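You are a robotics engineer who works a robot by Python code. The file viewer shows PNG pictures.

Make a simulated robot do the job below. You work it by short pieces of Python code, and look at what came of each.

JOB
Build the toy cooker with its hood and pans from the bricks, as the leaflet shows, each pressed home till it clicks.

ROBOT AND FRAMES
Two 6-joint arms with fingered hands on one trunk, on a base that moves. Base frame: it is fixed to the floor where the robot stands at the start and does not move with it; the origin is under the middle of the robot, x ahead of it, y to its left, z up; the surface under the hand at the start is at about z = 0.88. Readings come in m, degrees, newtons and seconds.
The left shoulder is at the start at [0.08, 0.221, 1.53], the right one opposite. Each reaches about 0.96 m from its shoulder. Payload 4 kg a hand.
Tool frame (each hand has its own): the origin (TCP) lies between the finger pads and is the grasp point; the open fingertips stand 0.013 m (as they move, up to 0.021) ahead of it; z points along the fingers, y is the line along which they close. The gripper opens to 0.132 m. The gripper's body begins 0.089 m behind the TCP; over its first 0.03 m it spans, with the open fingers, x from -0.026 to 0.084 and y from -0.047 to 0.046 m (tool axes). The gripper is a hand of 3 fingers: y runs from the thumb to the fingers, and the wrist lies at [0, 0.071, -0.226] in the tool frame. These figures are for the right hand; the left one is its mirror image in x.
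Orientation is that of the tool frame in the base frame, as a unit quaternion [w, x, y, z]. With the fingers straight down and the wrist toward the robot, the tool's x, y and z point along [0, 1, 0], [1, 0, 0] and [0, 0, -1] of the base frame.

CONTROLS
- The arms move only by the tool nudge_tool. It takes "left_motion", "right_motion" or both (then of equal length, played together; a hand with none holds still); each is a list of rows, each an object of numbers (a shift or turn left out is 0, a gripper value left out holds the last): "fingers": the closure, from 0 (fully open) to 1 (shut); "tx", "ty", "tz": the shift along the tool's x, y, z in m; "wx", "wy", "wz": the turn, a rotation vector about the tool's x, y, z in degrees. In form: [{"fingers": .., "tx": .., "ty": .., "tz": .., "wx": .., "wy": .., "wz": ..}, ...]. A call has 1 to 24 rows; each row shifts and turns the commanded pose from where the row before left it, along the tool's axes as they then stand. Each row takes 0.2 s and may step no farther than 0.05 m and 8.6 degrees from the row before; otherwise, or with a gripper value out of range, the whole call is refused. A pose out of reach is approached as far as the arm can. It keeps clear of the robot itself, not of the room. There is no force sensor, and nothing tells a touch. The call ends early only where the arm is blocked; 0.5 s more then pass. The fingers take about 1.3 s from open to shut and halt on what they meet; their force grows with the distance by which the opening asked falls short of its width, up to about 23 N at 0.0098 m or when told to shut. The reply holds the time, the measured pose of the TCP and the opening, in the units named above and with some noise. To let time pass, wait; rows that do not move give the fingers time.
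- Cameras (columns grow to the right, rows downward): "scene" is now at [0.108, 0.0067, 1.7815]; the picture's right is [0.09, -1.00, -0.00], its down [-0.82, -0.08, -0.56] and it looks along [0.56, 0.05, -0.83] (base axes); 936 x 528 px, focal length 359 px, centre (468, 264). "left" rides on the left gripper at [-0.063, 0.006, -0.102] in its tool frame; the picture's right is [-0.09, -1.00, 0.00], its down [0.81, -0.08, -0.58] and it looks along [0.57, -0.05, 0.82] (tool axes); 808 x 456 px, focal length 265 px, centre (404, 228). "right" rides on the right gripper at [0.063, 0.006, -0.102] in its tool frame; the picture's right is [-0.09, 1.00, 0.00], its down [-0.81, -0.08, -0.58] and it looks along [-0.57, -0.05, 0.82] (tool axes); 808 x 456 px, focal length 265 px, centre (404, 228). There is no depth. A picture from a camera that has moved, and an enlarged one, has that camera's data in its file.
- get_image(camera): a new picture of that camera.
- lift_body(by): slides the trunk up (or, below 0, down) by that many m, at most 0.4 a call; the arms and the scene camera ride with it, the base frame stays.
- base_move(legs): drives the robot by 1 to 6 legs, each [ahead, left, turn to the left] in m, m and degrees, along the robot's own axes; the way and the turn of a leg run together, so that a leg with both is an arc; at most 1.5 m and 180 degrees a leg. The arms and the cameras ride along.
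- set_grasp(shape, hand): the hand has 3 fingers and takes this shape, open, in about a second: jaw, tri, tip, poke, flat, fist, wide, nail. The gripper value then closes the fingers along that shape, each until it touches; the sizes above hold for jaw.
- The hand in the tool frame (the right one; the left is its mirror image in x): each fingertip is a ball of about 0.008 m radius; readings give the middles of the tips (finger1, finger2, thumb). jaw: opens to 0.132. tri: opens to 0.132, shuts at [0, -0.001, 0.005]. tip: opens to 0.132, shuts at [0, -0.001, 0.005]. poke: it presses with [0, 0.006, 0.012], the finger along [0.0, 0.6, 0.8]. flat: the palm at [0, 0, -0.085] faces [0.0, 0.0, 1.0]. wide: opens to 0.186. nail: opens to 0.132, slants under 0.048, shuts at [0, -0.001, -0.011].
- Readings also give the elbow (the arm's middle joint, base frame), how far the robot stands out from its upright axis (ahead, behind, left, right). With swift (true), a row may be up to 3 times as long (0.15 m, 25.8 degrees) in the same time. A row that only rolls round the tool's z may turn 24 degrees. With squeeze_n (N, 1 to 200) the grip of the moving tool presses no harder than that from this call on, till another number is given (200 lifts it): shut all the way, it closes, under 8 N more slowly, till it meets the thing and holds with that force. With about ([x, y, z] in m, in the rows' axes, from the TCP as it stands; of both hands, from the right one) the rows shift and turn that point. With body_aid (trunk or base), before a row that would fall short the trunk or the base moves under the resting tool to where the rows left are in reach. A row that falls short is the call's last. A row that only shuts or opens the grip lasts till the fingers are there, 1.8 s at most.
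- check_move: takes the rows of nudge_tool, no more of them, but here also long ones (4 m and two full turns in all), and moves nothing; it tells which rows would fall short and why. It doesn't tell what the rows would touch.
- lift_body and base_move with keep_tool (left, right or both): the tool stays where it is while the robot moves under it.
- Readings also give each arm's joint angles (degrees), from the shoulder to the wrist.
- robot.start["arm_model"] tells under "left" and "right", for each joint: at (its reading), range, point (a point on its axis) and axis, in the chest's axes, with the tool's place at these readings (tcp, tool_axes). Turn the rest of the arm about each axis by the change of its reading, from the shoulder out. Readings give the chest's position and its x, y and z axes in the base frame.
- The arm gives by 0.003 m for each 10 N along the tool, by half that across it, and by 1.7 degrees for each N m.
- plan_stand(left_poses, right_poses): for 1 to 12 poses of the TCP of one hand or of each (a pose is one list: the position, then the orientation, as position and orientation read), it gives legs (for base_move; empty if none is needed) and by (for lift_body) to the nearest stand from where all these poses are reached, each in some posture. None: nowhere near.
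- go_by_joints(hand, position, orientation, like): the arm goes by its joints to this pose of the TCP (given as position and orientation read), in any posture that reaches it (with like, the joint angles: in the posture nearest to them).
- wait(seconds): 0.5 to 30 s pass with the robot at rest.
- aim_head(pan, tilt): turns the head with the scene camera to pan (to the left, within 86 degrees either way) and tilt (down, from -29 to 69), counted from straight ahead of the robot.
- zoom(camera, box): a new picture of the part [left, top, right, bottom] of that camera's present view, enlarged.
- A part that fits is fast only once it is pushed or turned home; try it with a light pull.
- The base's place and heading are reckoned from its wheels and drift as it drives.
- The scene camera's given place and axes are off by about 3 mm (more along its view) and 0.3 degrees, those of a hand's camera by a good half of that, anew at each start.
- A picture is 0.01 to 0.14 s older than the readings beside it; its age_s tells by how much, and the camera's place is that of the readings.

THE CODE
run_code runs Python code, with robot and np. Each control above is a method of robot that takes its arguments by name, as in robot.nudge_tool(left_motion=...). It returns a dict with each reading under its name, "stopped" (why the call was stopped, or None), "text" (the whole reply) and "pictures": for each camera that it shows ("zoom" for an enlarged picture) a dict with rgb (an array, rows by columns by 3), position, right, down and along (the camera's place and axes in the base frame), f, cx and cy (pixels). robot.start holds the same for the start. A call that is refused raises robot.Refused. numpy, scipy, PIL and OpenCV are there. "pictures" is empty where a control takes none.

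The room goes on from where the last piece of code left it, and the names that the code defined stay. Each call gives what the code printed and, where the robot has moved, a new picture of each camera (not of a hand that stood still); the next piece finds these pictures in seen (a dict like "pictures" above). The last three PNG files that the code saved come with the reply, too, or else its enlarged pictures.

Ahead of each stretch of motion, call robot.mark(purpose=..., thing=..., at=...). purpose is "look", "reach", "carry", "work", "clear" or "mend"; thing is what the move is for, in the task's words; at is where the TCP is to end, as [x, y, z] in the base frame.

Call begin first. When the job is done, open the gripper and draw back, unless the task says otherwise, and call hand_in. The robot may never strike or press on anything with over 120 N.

Request:
begin()

```text
The code runs in /workdir/runs/start0.
clock: 0.0
left_position: [0.7273, 0.2214, 0.9998]
left_orientation: [0.174, 0.686, 0.685, 0.174]
left_grip_width: 0.1316
left_shape: jaw
left_fingertips: [[-0.0121, 0.073, 0.0054], [0.012, 0.0745, 0.005], [0.0, -0.0757, 0.0041]]
left_joint angles: [0.0, 36.6, 0.0, 56.8, 0.0, -104.6, 0.0]
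left_elbow: [0.3347, 0.221, 1.2521]
right_position: [0.6581, -0.1858, 0.9852]
right_orientation: [-0.002, 0.708, 0.707, -0.001]
right_grip_width: 0.1318
right_shape: jaw
right_fingertips: [[0.0119, 0.0744, 0.0053], [-0.012, 0.0736, 0.005], [0.0, -0.0755, 0.0044]]
right_joint angles: [-3.1, 52.6, 0.0, 23.5, 2.2, -115.9, 3.4]
right_elbow: [0.4015, -0.2043, 1.3316]
trunk travel left (down, up): [-0.783, 0.057]
robot x, y, heading: [-0.0043, -0.0022, 0.0]
stands out: [0.807, 0.29, 0.293, 0.296]
chest position: [0.0059, -0.0009, 1.5303]
chest axes: [[1.0, 0.0, -0.0039], [0.0, 1.0, -0.0001], [0.0039, 0.0001, 1.0]]
head pan, tilt: [5.2, 55.7]
at 0 s; pictures: scene, right, left
```

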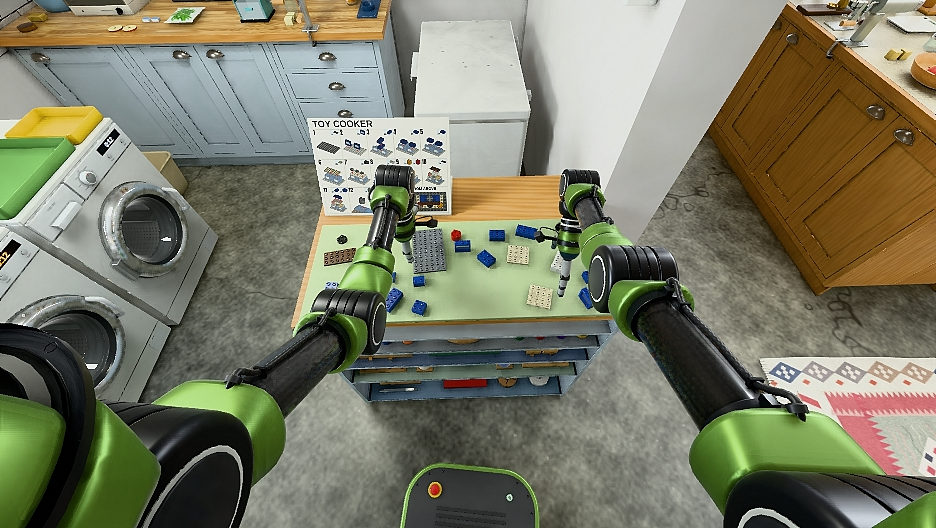

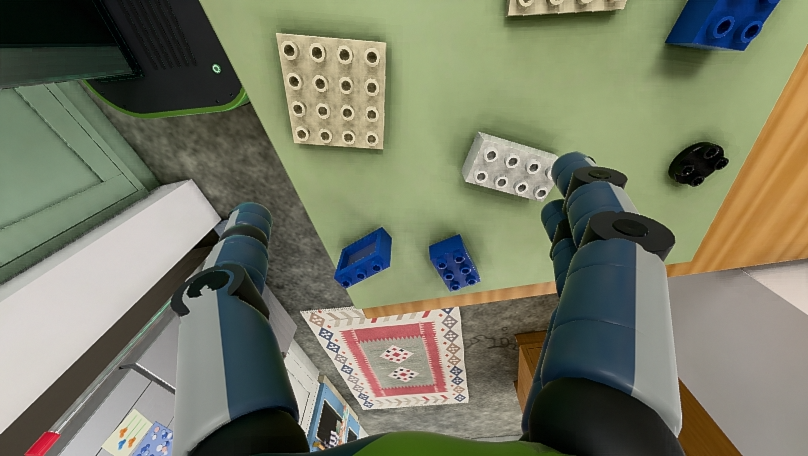

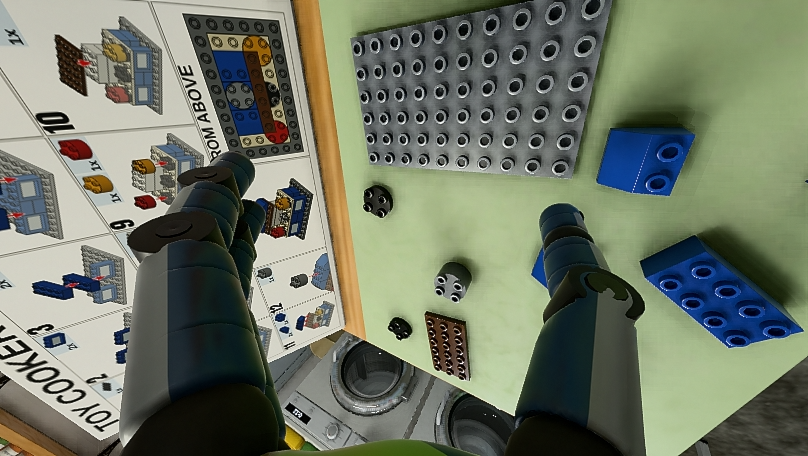

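```python
from PIL import Image
print(robot.start.keys())
print(robot.start['arm_model'])
r=robot.zoom(camera='scene',box=[300,110,460,220])
p=r['pictures']['zoom']; print({k:v for k,v in p.items() if k!='rgb'}, p['rgb'].shape)
Image.fromarray(p['rgb']).save('leaf.png')
r=robot.zoom(camera='scene',box=[300,200,460,330])
Image.fromarray(r['pictures']['zoom']['rgb']).save('tl.png')
r=robot.zoom(camera='scene',box=[440,200,620,330])
Image.fromarray(r['pictures']['zoom']['rgb']).save('tr.png')
```

```text
dict_keys(['stopped', 'text', 'clock', 'left_position', 'left_orientation', 'left_grip_width', 'left_shape', 'left_fingertips', 'left_joint angles', 'left_elbow', 'right_position', 'right_orientation', 'right_grip_width', 'right_shape', 'right_fingertips', 'right_joint angles', 'right_elbow', 'trunk travel left (down, up)', 'robot x, y, heading', 'stands out', 'chest position', 'chest axes', 'head pan, tilt', 'pictures', 'arm_model'])
{'left': {'at': [0.0, 36.6, 0.0, 56.79, 0.0, -104.58, 0.0], 'range': [[-107.0, 107.0], [-66.0, 124.0], [0.0, 0.0], [2.0, 147.0], [-164.0, 164.0], [-115.0, 115.0], [-172.0, 172.0]], 'point': [[0.0737, 0.2207, 0.1041], [0.0741, 0.2207, 0.0005], [0.1415, 0.2207, -0.0896], [0.3292, 0.2207, -0.277], [0.4408, 0.2207, -0.308], [0.6729, 0.2207, -0.2933], [0.6596, 0.2207, -0.362]], 'axis': [[-0.0039, -0.0001, 1.0], [0.0, -1.0, -0.0001], [0.0, 0.0, 0.0], [0.0, -1.0, -0.0001], [-0.998, 0.0, -0.063], [0.0, -1.0, -0.0002], [0.1903, -0.0002, 0.9817]], 'slides': [False, False, False, False, False, False, False], 'tcp': [0.7206, 0.2207, -0.5249], 'tool_axes': [[0.0, 1.0, 0.0002], [0.8744, -0.0001, 0.4852], [0.4852, 0.0001, -0.8744]]}, 'right': {'at': [-3.11, 52.64, 0.0, 23.45, 2.22, -115.91, 3.36], 'range': [[-107.0, 107.0], [-66.0, 124.0], [0.0, 0.0], [2.0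, 147.0], [-164.0, 164.0], [-115.0, 115.0], [-172.0, 172.0]], 'point': [[0.0737, -0.221, 0.104], [0.0741, -0.221, 0.0004], [0.1636, -0.2161, -0.0675], [0.3955, -0.2035, -0.1958], [0.4927, -0.1983, -0.2585], [0.7183, -0.186, -0.3136], [0.6736, -0.186, -0.3675]], 'axis': [[0.0039, 0.0001, -1.0], [0.0543, -0.9985, 0.0001], [0.0, 0.0, 0.0], [0.0543, -0.9985, 0.0001], [0.9702, 0.0527, -0.2367], [0.0451, -0.9983, -0.0375], [-0.6382, 0.0001, -0.7699]], 'slides': [False, False, False, False, False, False, False], 'tcp': [0.6489, -0.186, -0.5396], 'tool_axes': [[0.0, 1.0, 0.0001], [1.0, 0.0, 0.006], [0.006, 0.0001, -1.0]]}}
{'position': array([0.108 , 0.0067, 1.7815]), 'right': array([ 9.120e-02, -9.958e-01, -2.000e-04]), 'down': array([-0.8245, -0.0753, -0.5609]), 'along': array([ 0.5585,  0.0513, -0.8279]), 'f': 1725.0, 'cx': 890.4, 'cy': 739.2, 'age_s': 0.037} (528, 936, 3)
at 0 s; pictures: leaf.png, tl.png, tr.png
```

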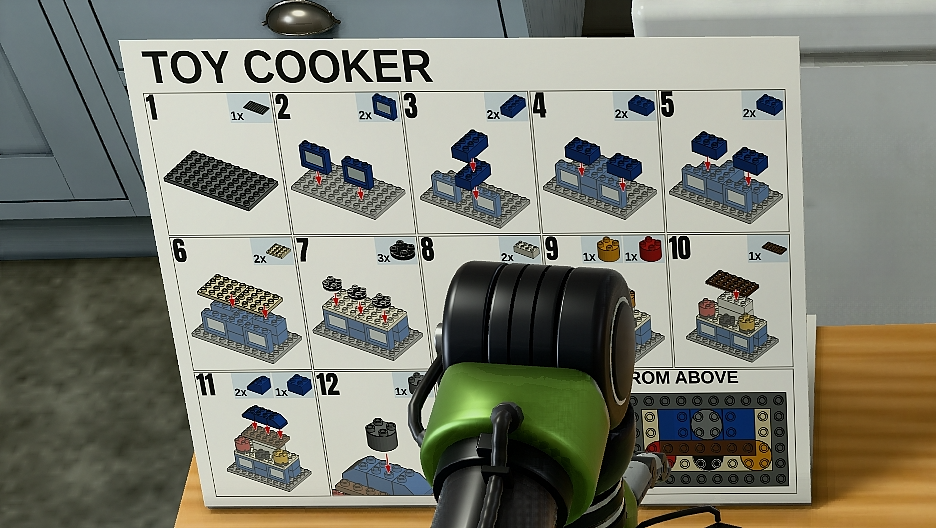

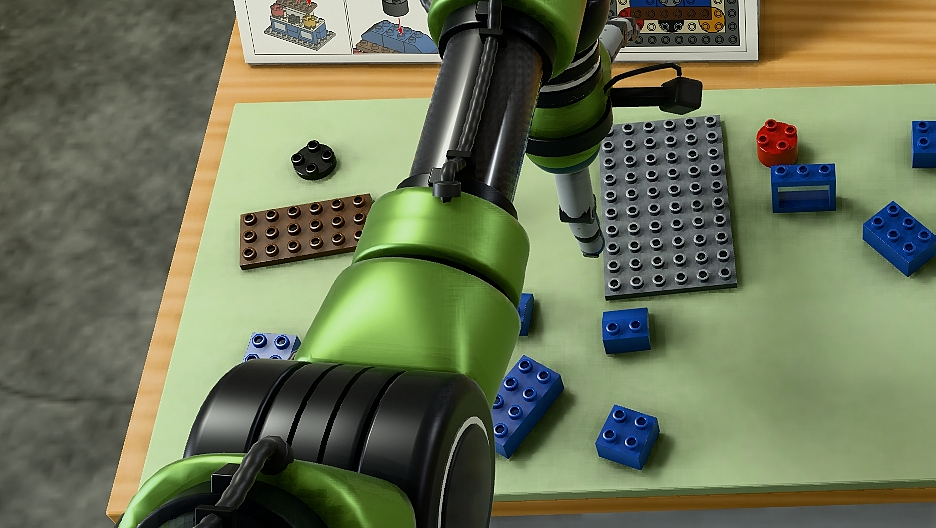

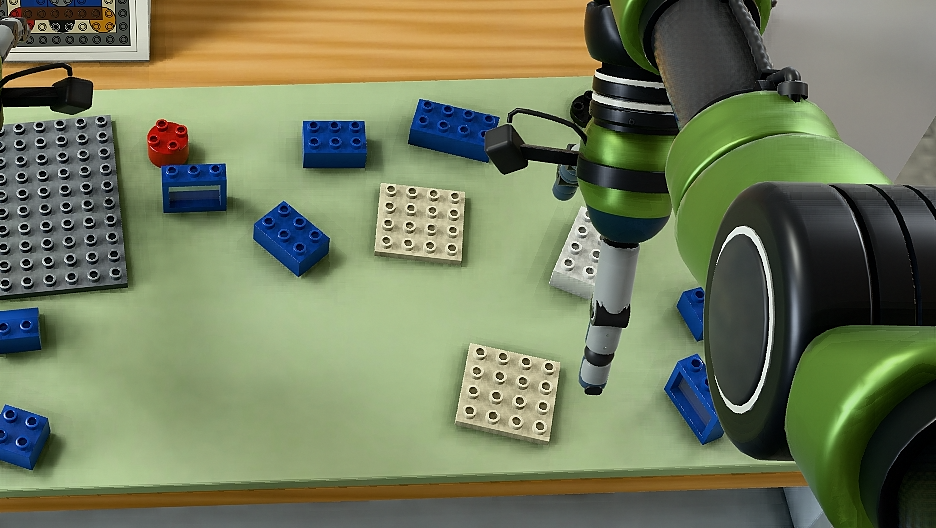

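```python
def Z(cam,box,name=None,rot=0,scale=1):
    r=robot.zoom(camera=cam,box=box); p=r['pictures']['zoom']
    if name:
        im=Image.fromarray(p['rgb'])
        if rot: im=im.rotate(rot,expand=True,resample=Image.BICUBIC)
        if scale!=1: im=im.resize((int(im.width*scale),int(im.height*scale)),Image.LANCZOS)
        im.save(name)
    return p
p=Z('scene',[310,125,400,175],'a.png',scale=1.6)
print(p['f'])
p=Z('scene',[365,125,455,175],'b.png',scale=1.6)
p=Z('left',[150,0,330,170],'c.png',rot=-90,scale=1.6)
```

```text
3737.6
at 0 s; pictures: a.png, b.png, c.png
```

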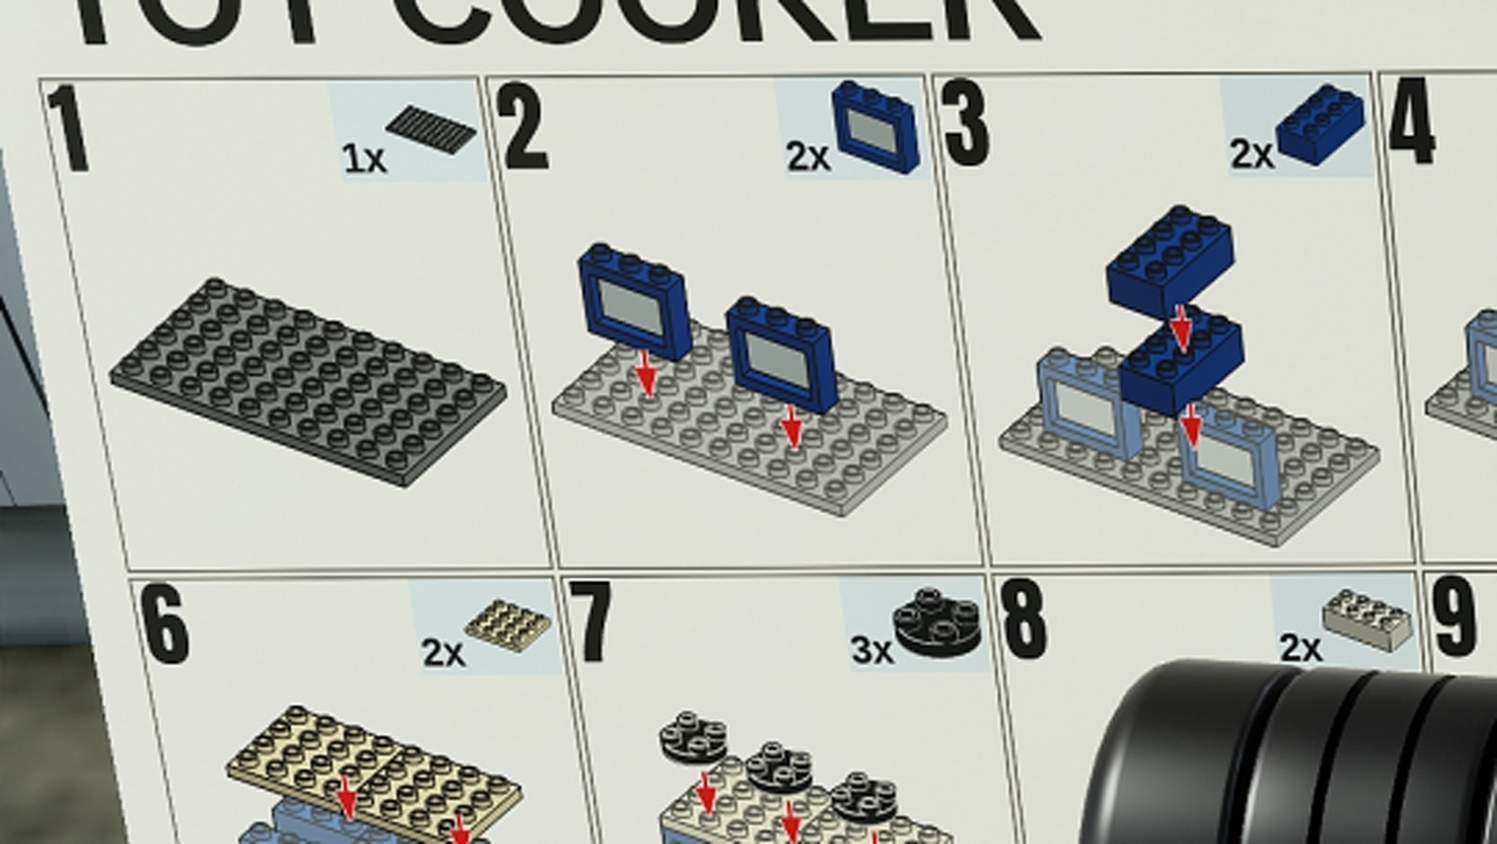

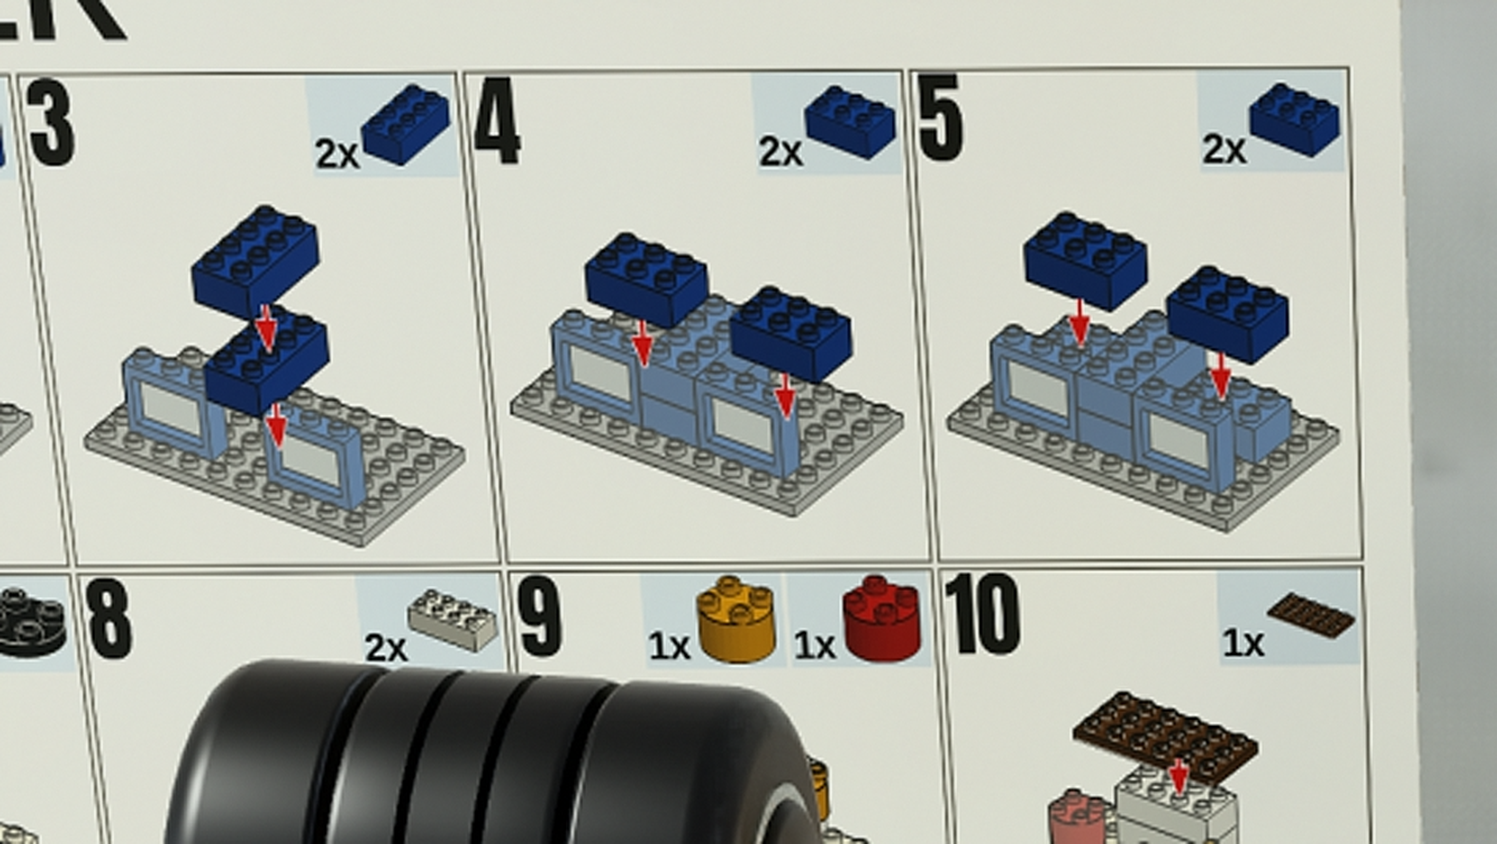

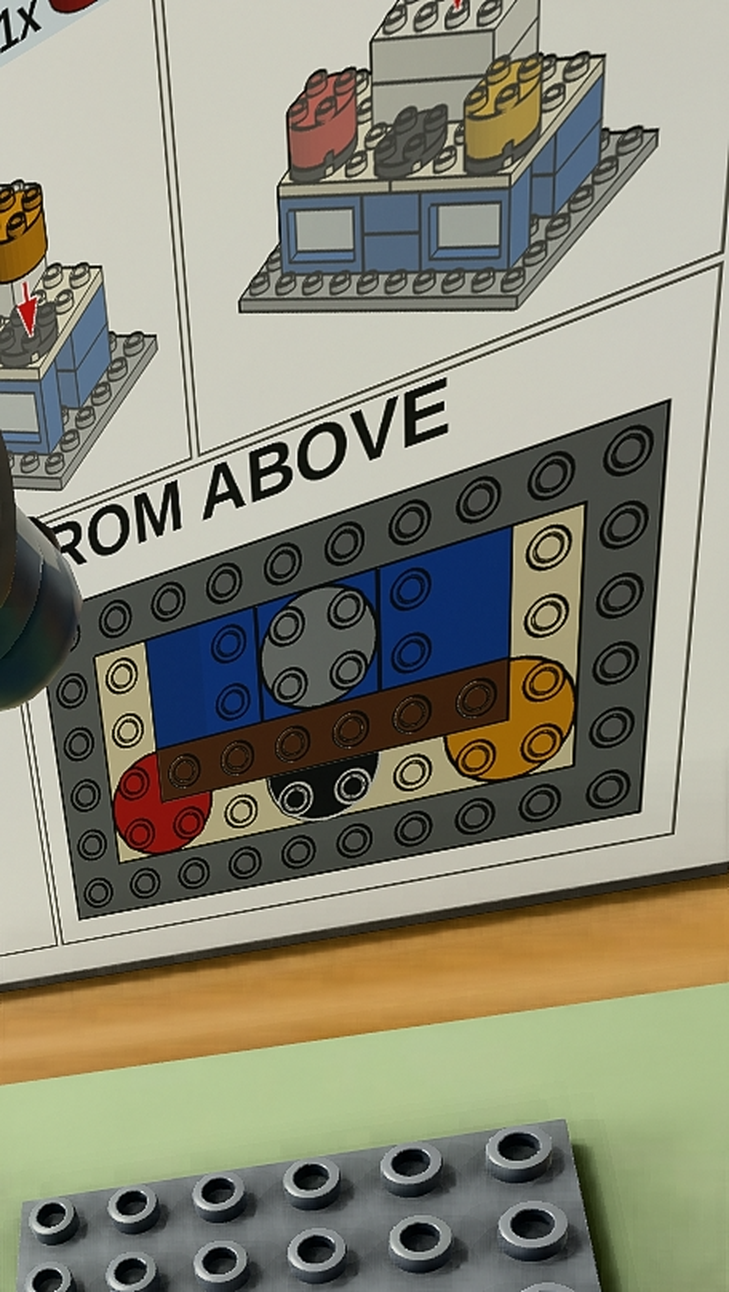

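```python
p=Z('left',[20,0,220,130],'a.png',rot=-90,scale=1.6)
p=Z('left',[60,110,240,260],'b.png',rot=-90,scale=1.6)
p=Z('left',[230,150,370,350],'c.png',rot=-90,scale=1.6)
```

```text
at 0 s; pictures: a.png, b.png, c.png
```

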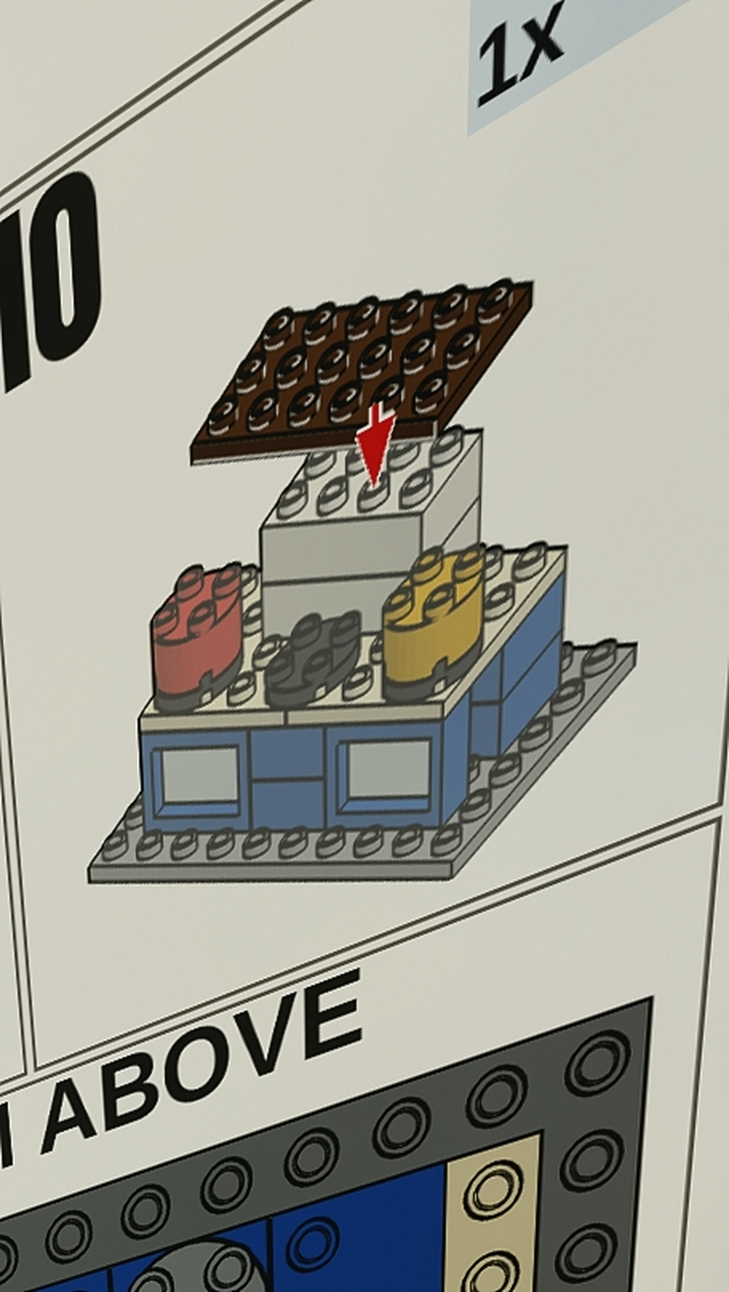

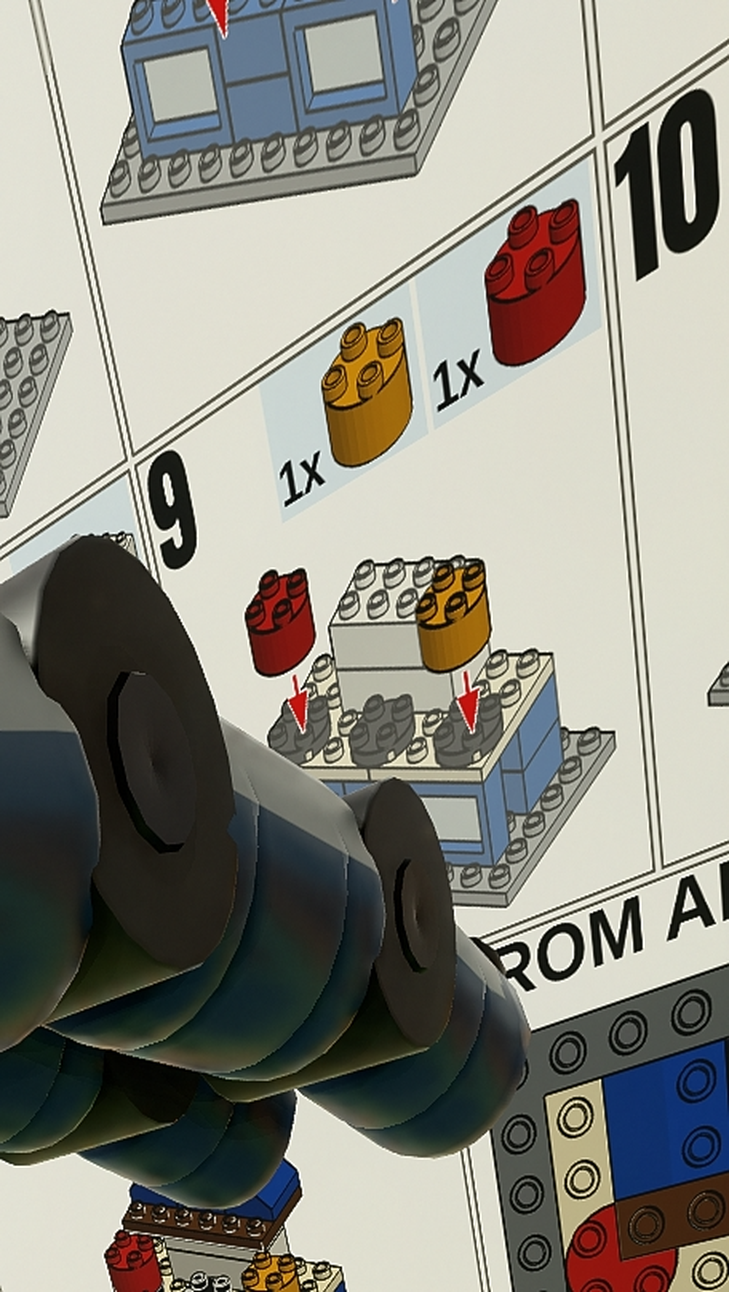

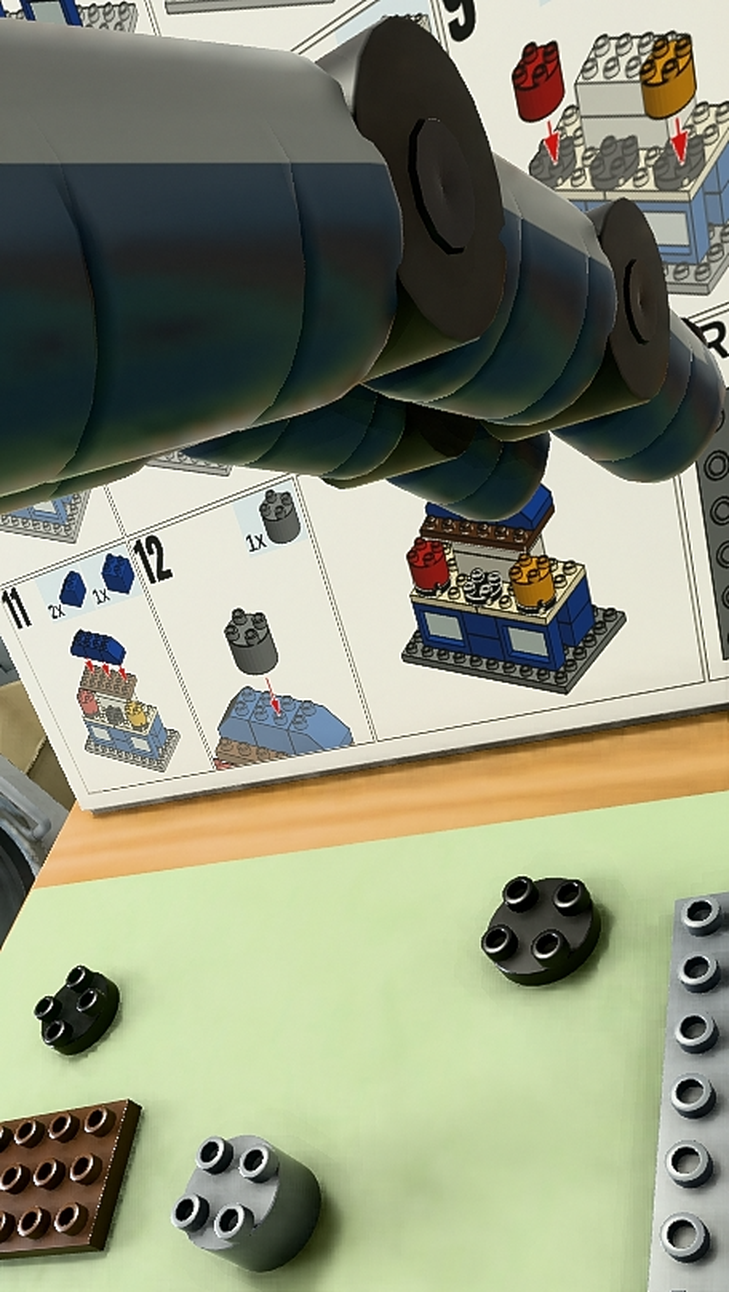

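```python
p=Z('scene',[315,158,385,215],'a.png',scale=1.8)
p=Z('scene',[400,155,460,215],'b.png',scale=1.8)
p=Z('left',[0,130,140,330],'c.png',rot=-90,scale=1.6)
```

```text
at 0 s; pictures: a.png, b.png, c.png
```

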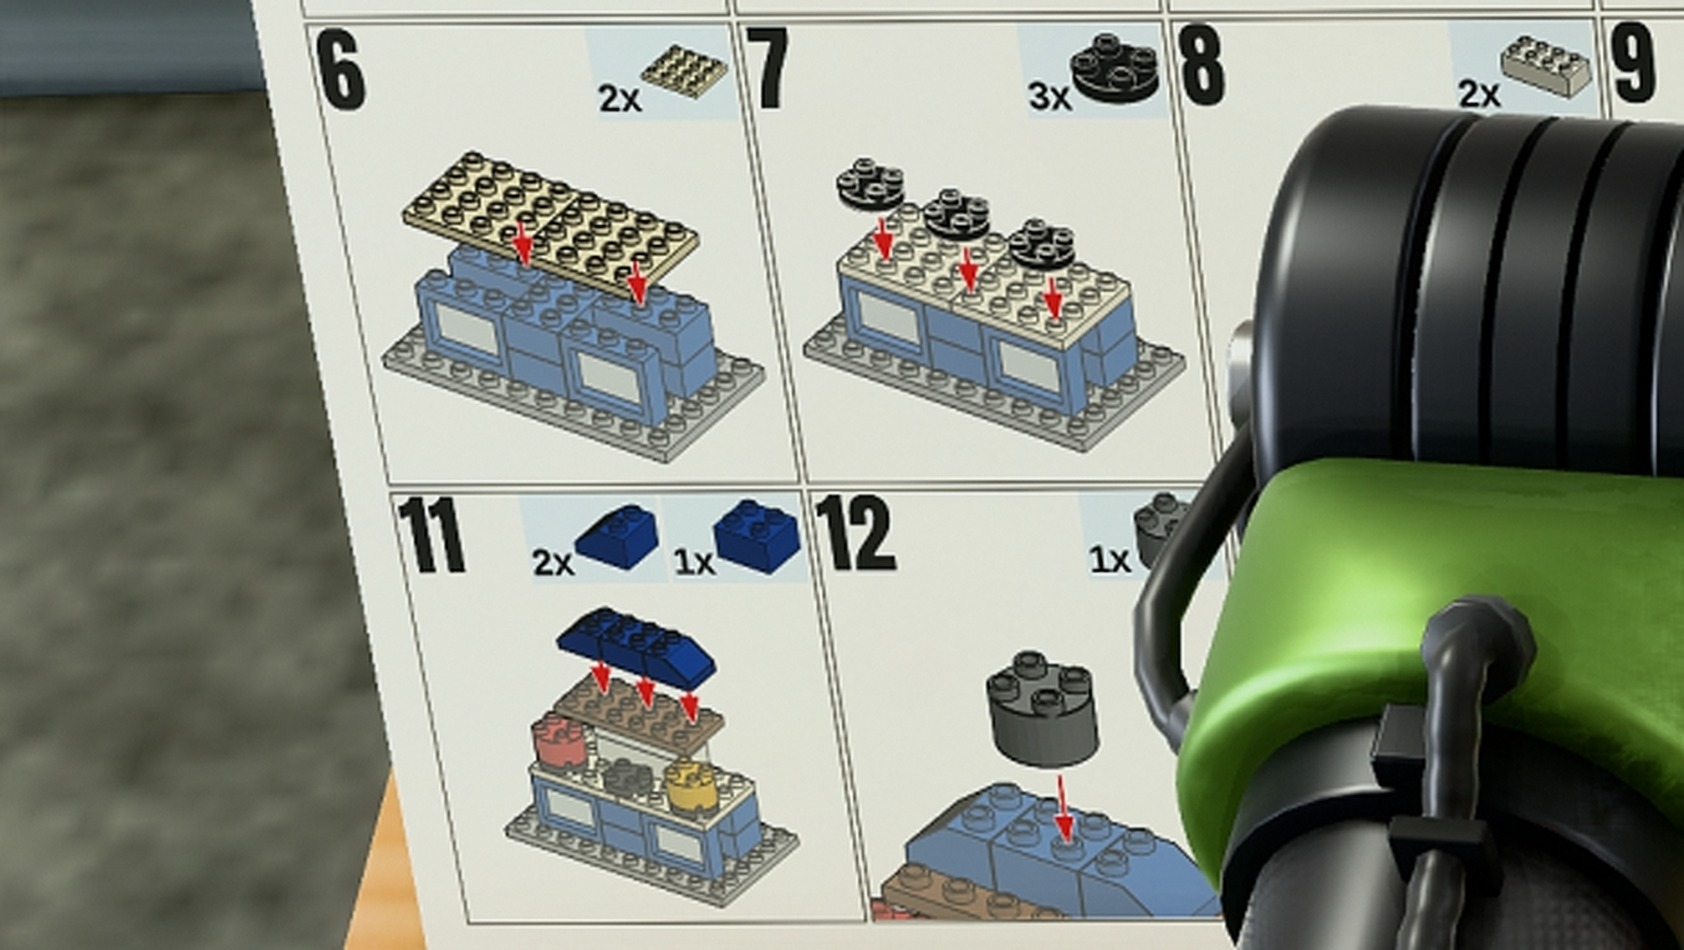

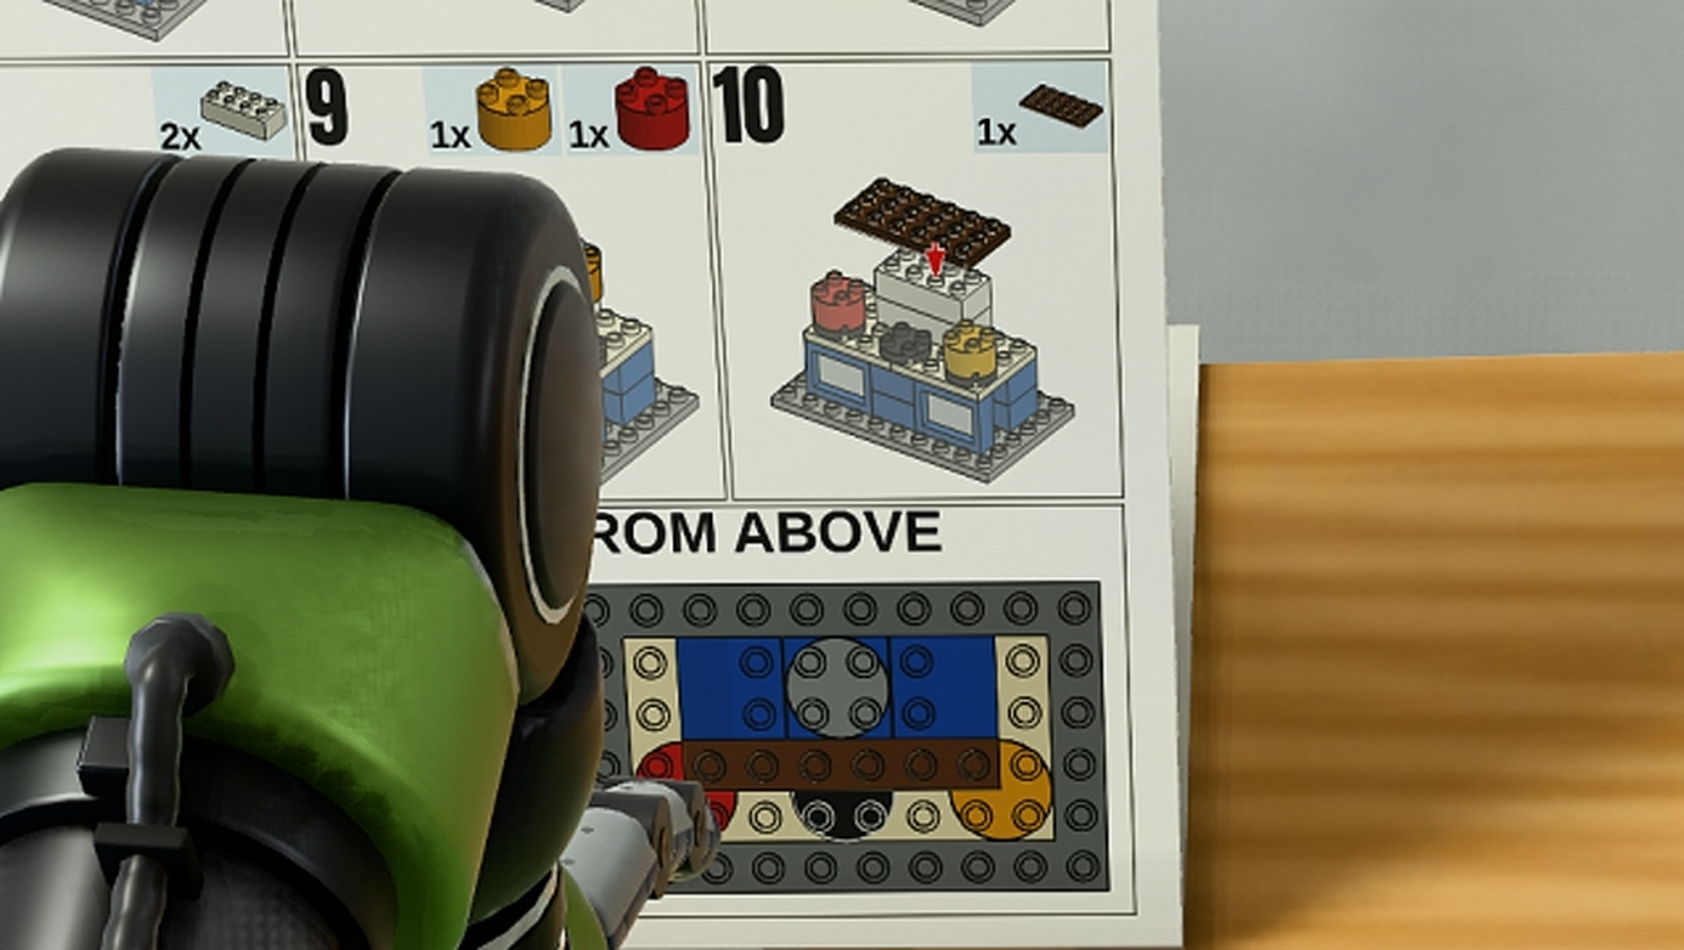

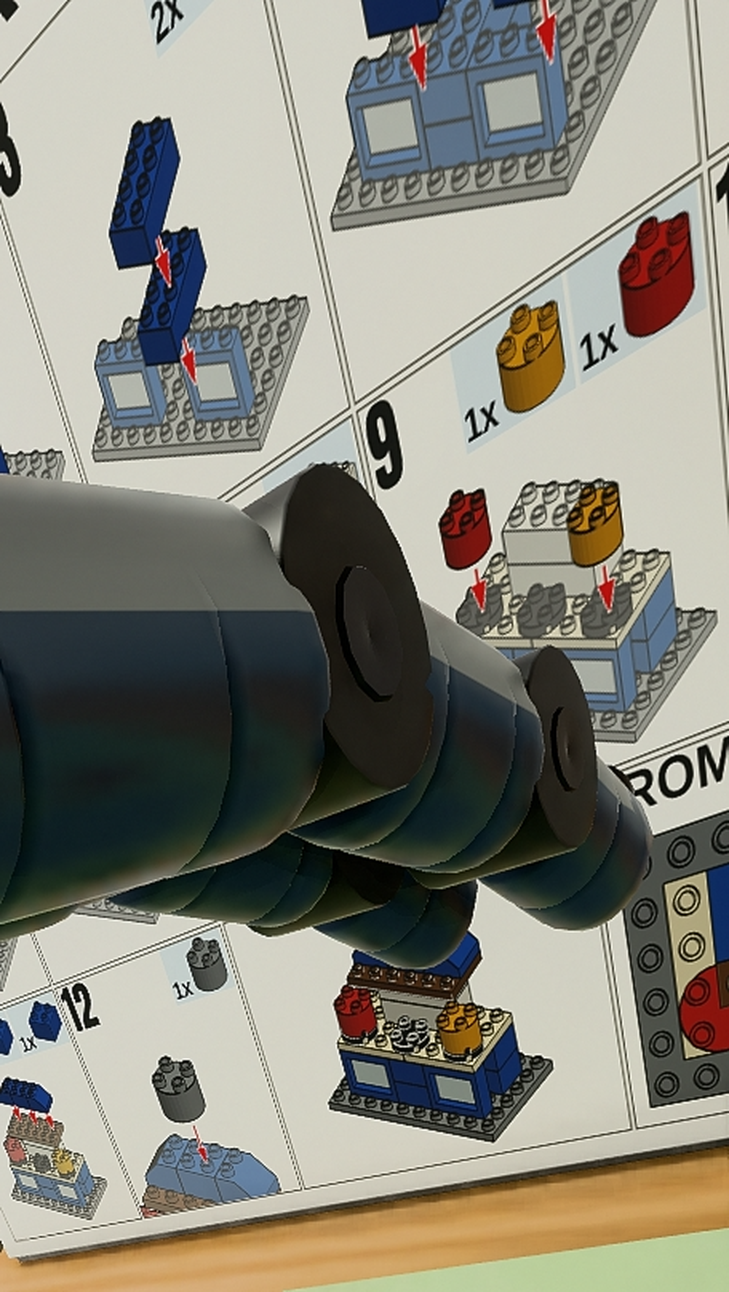

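```python
import cv2, json, pickle
from scipy.spatial.transform import Rotation as Rot
def ray(p,u,v):
    d=np.array(p['along'])+np.array(p['right'])*(u-p['cx'])/p['f']+np.array(p['down'])*(v-p['cy'])/p['f']
    return d/np.linalg.norm(d)
def bp(p,u,v,z):
    d=ray(p,u,v); o=np.array(p['position']); return o+d*(z-o[2])/d[2]
def proj(p,X):
    X=np.atleast_2d(X)-np.array(p['position'])
    w=X@np.array(p['along'])
    return np.stack([p['cx']+p['f']*(X@np.array(p['right']))/w,p['cy']+p['f']*(X@np.array(p['down']))/w],1)
def tri(obs):
    A=np.zeros((3,3));b=np.zeros(3)
    for p,u,v in obs:
        d=ray(p,u,v);M=np.eye(3)-np.outer(d,d);A+=M;b+=M@np.array(p['position'])
    X=np.linalg.solve(A,b)
    res=[np.linalg.norm(np.cross(X-np.array(p['position']),ray(p,u,v))) for p,u,v in obs]
    return X,res
pS=Z('scene',[390,222,480,280],'a.png',scale=1.5)
pL=Z('left',[340,0,640,190],'b.png',scale=1.5)
pR=Z('right',[240,10,440,160],'c.png',scale=1.5)
for p in (pS,pL,pR): print({k:v for k,v in p.items() if k!='rgb'},p['rgb'].shape)
```

```text
{'position': array([0.108 , 0.0067, 1.7815]), 'right': array([ 9.120e-02, -9.958e-01, -2.000e-04]), 'down': array([-0.8245, -0.0753, -0.5609]), 'along': array([ 0.5585,  0.0513, -0.8279]), 'f': 3271.6, 'cx': 768.4, 'cy': 382.3, 'age_s': 0.037} (528, 936, 3)
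{'position': array([0.6849, 0.1585, 1.0924]), 'right': array([-0.8745, -0.0915, -0.4762]), 'down': array([-0.3407,  0.8148,  0.4691]), 'along': array([ 0.3451,  0.5725, -0.7437]), 'f': 636.2, 'cx': 197.6, 'cy': 547.2, 'age_s': 0.032} (456, 808, 3)
{'position': array([ 0.6633, -0.1232,  1.0873]), 'right': array([ 0.9958, -0.0916, -0.0021]), 'down': array([-0.0738, -0.8157,  0.5738]), 'along': array([-0.0543, -0.5713, -0.819 ]), 'f': 805.9, 'cx': 598.6, 'cy': 662.7, 'age_s': 0.046} (456, 808, 3)
at 0 s; pictures: a.png, b.png, c.png
```

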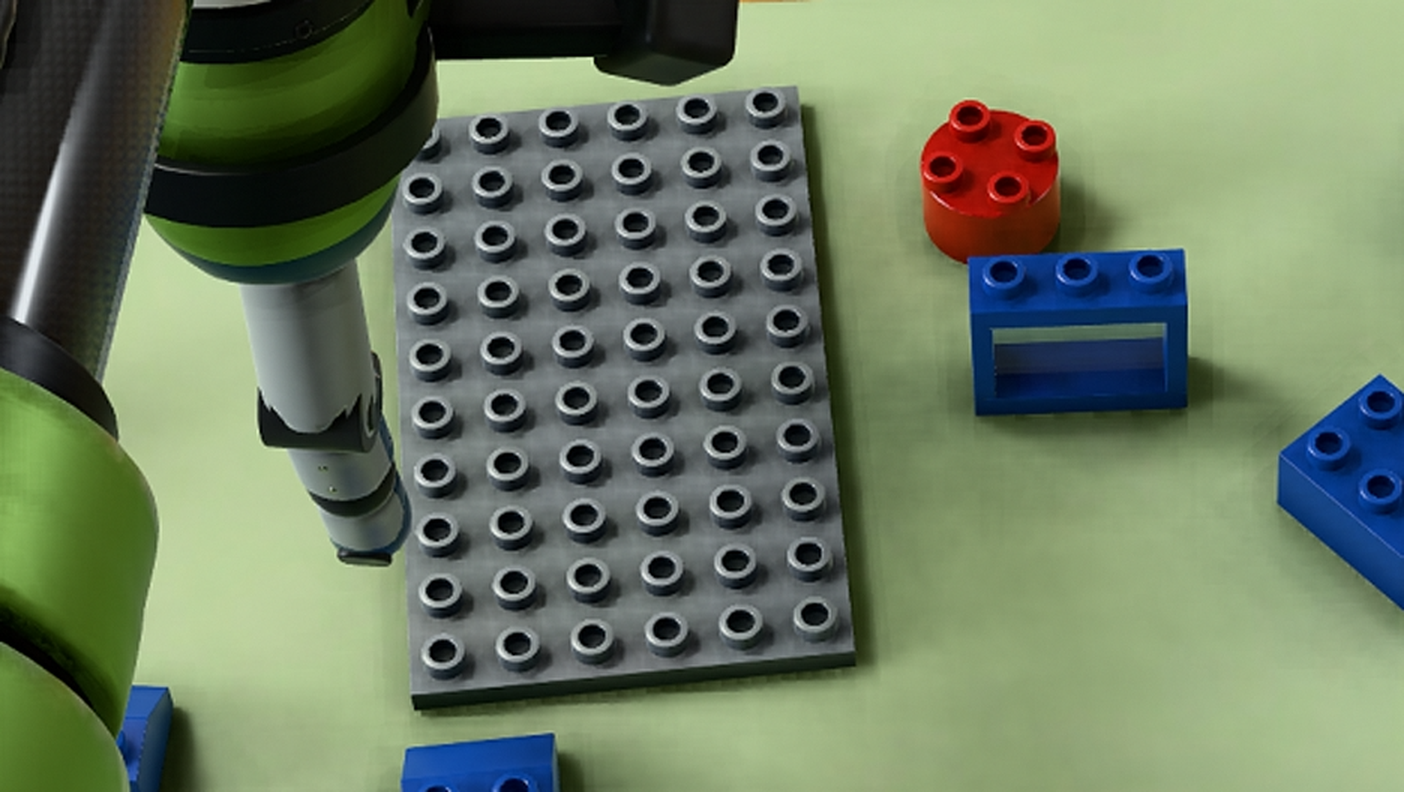

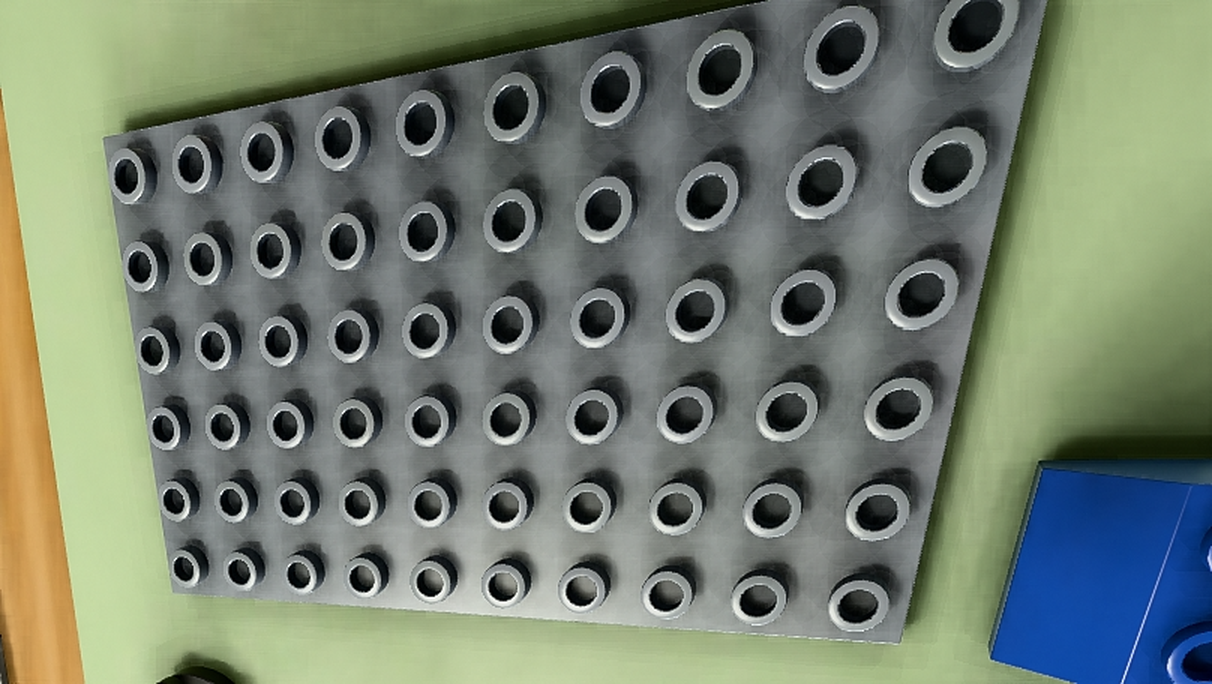

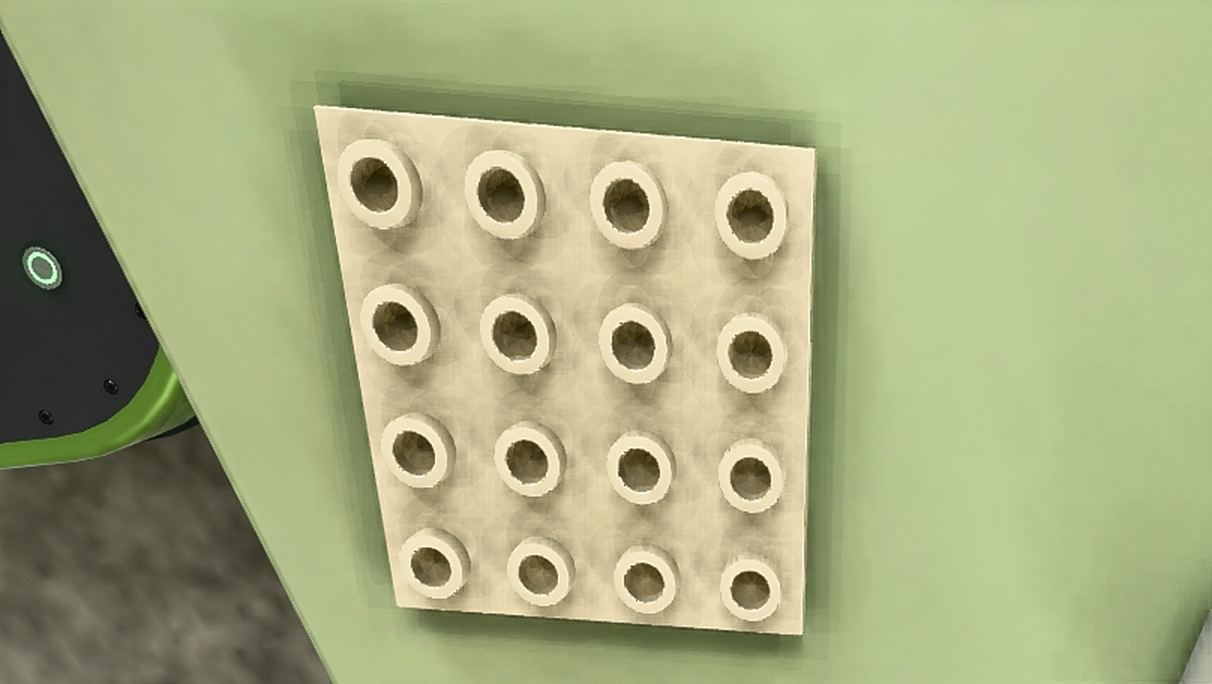

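```python
s=1.5
pts={'far_r':((765,103),(127,176)),'near_r':((815,613),(975,27)),'near_l':((442,652),(858,604)),'far2_l':((421,190),(240,569))}
X={}
for k,(a,b) in pts.items():
    X[k],res=tri([(pS,a[0]/s,a[1]/s),(pL,b[0]/s,b[1]/s)]);print(k,X[k].round(4),np.round(res,4))
print(np.linalg.norm(X['far_r']-X['near_r'])/9,np.linalg.norm(X['near_l']-X['near_r'])/5)
for z in (0.88,0.885,0.89,0.895):
    a=[bp(pL,b[0]/s,b[1]/s,z) for _,b in pts.values()]
    c=[bp(pS,b[0]/s,b[1]/s,z) for b,_ in pts.values()]
    d=[bp(pR,u/s,v/s,z) for u,v in ((375,183),(750,216),(432,567),(750,591))]
    print(z,np.linalg.norm(a[0]-a[1])/9,np.linalg.norm(a[2]-a[1])/5,np.linalg.norm(c[0]-c[1])/9,np.linalg.norm(c[2]-c[1])/5,np.linalg.norm(d[0]-d[1])/3,np.linalg.norm(d[0]-d[2])/3)
p=Z('scene',[310,225,400,320],'a.png',scale=1.5)
p=Z('left',[350,150,808,440],'b.png',scale=1.5)
p=Z('right',[300,100,760,330],'c.png',scale=1.5)
```

```text
far_r [0.8471 0.1672 0.8747] [0.0006 0.0006]
near_r [0.6863 0.1346 0.8981] [0.0015 0.0015]
near_l [0.6691 0.2133 0.8998] [0.0019 0.0019]
far2_l [0.7933 0.2389 0.9023] [0.0021 0.0021]
0.018415797257621637 0.01612661215865743
0.88 0.017931923651437004 0.0178253963715772 0.016271309428543736 0.016425521365272717 0.017777771263566177 0.01790264285217019
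0.885 0.0175097973884559 0.01740577781292426 0.016181063674641658 0.01633442030390126 0.017348977938347544 0.017470837670014602
0.89 0.017087671125474796 0.01698615925427131 0.01609081792073957 0.016243319242529815 0.016920184613128872 0.017039032487859023
0.895 0.016665544862493713 0.016566540695618363 0.016000572166837507 0.016152218181158366 0.016491391287910162 0.01660722730570345
at 0 s; pictures: a.png, b.png, c.png
```

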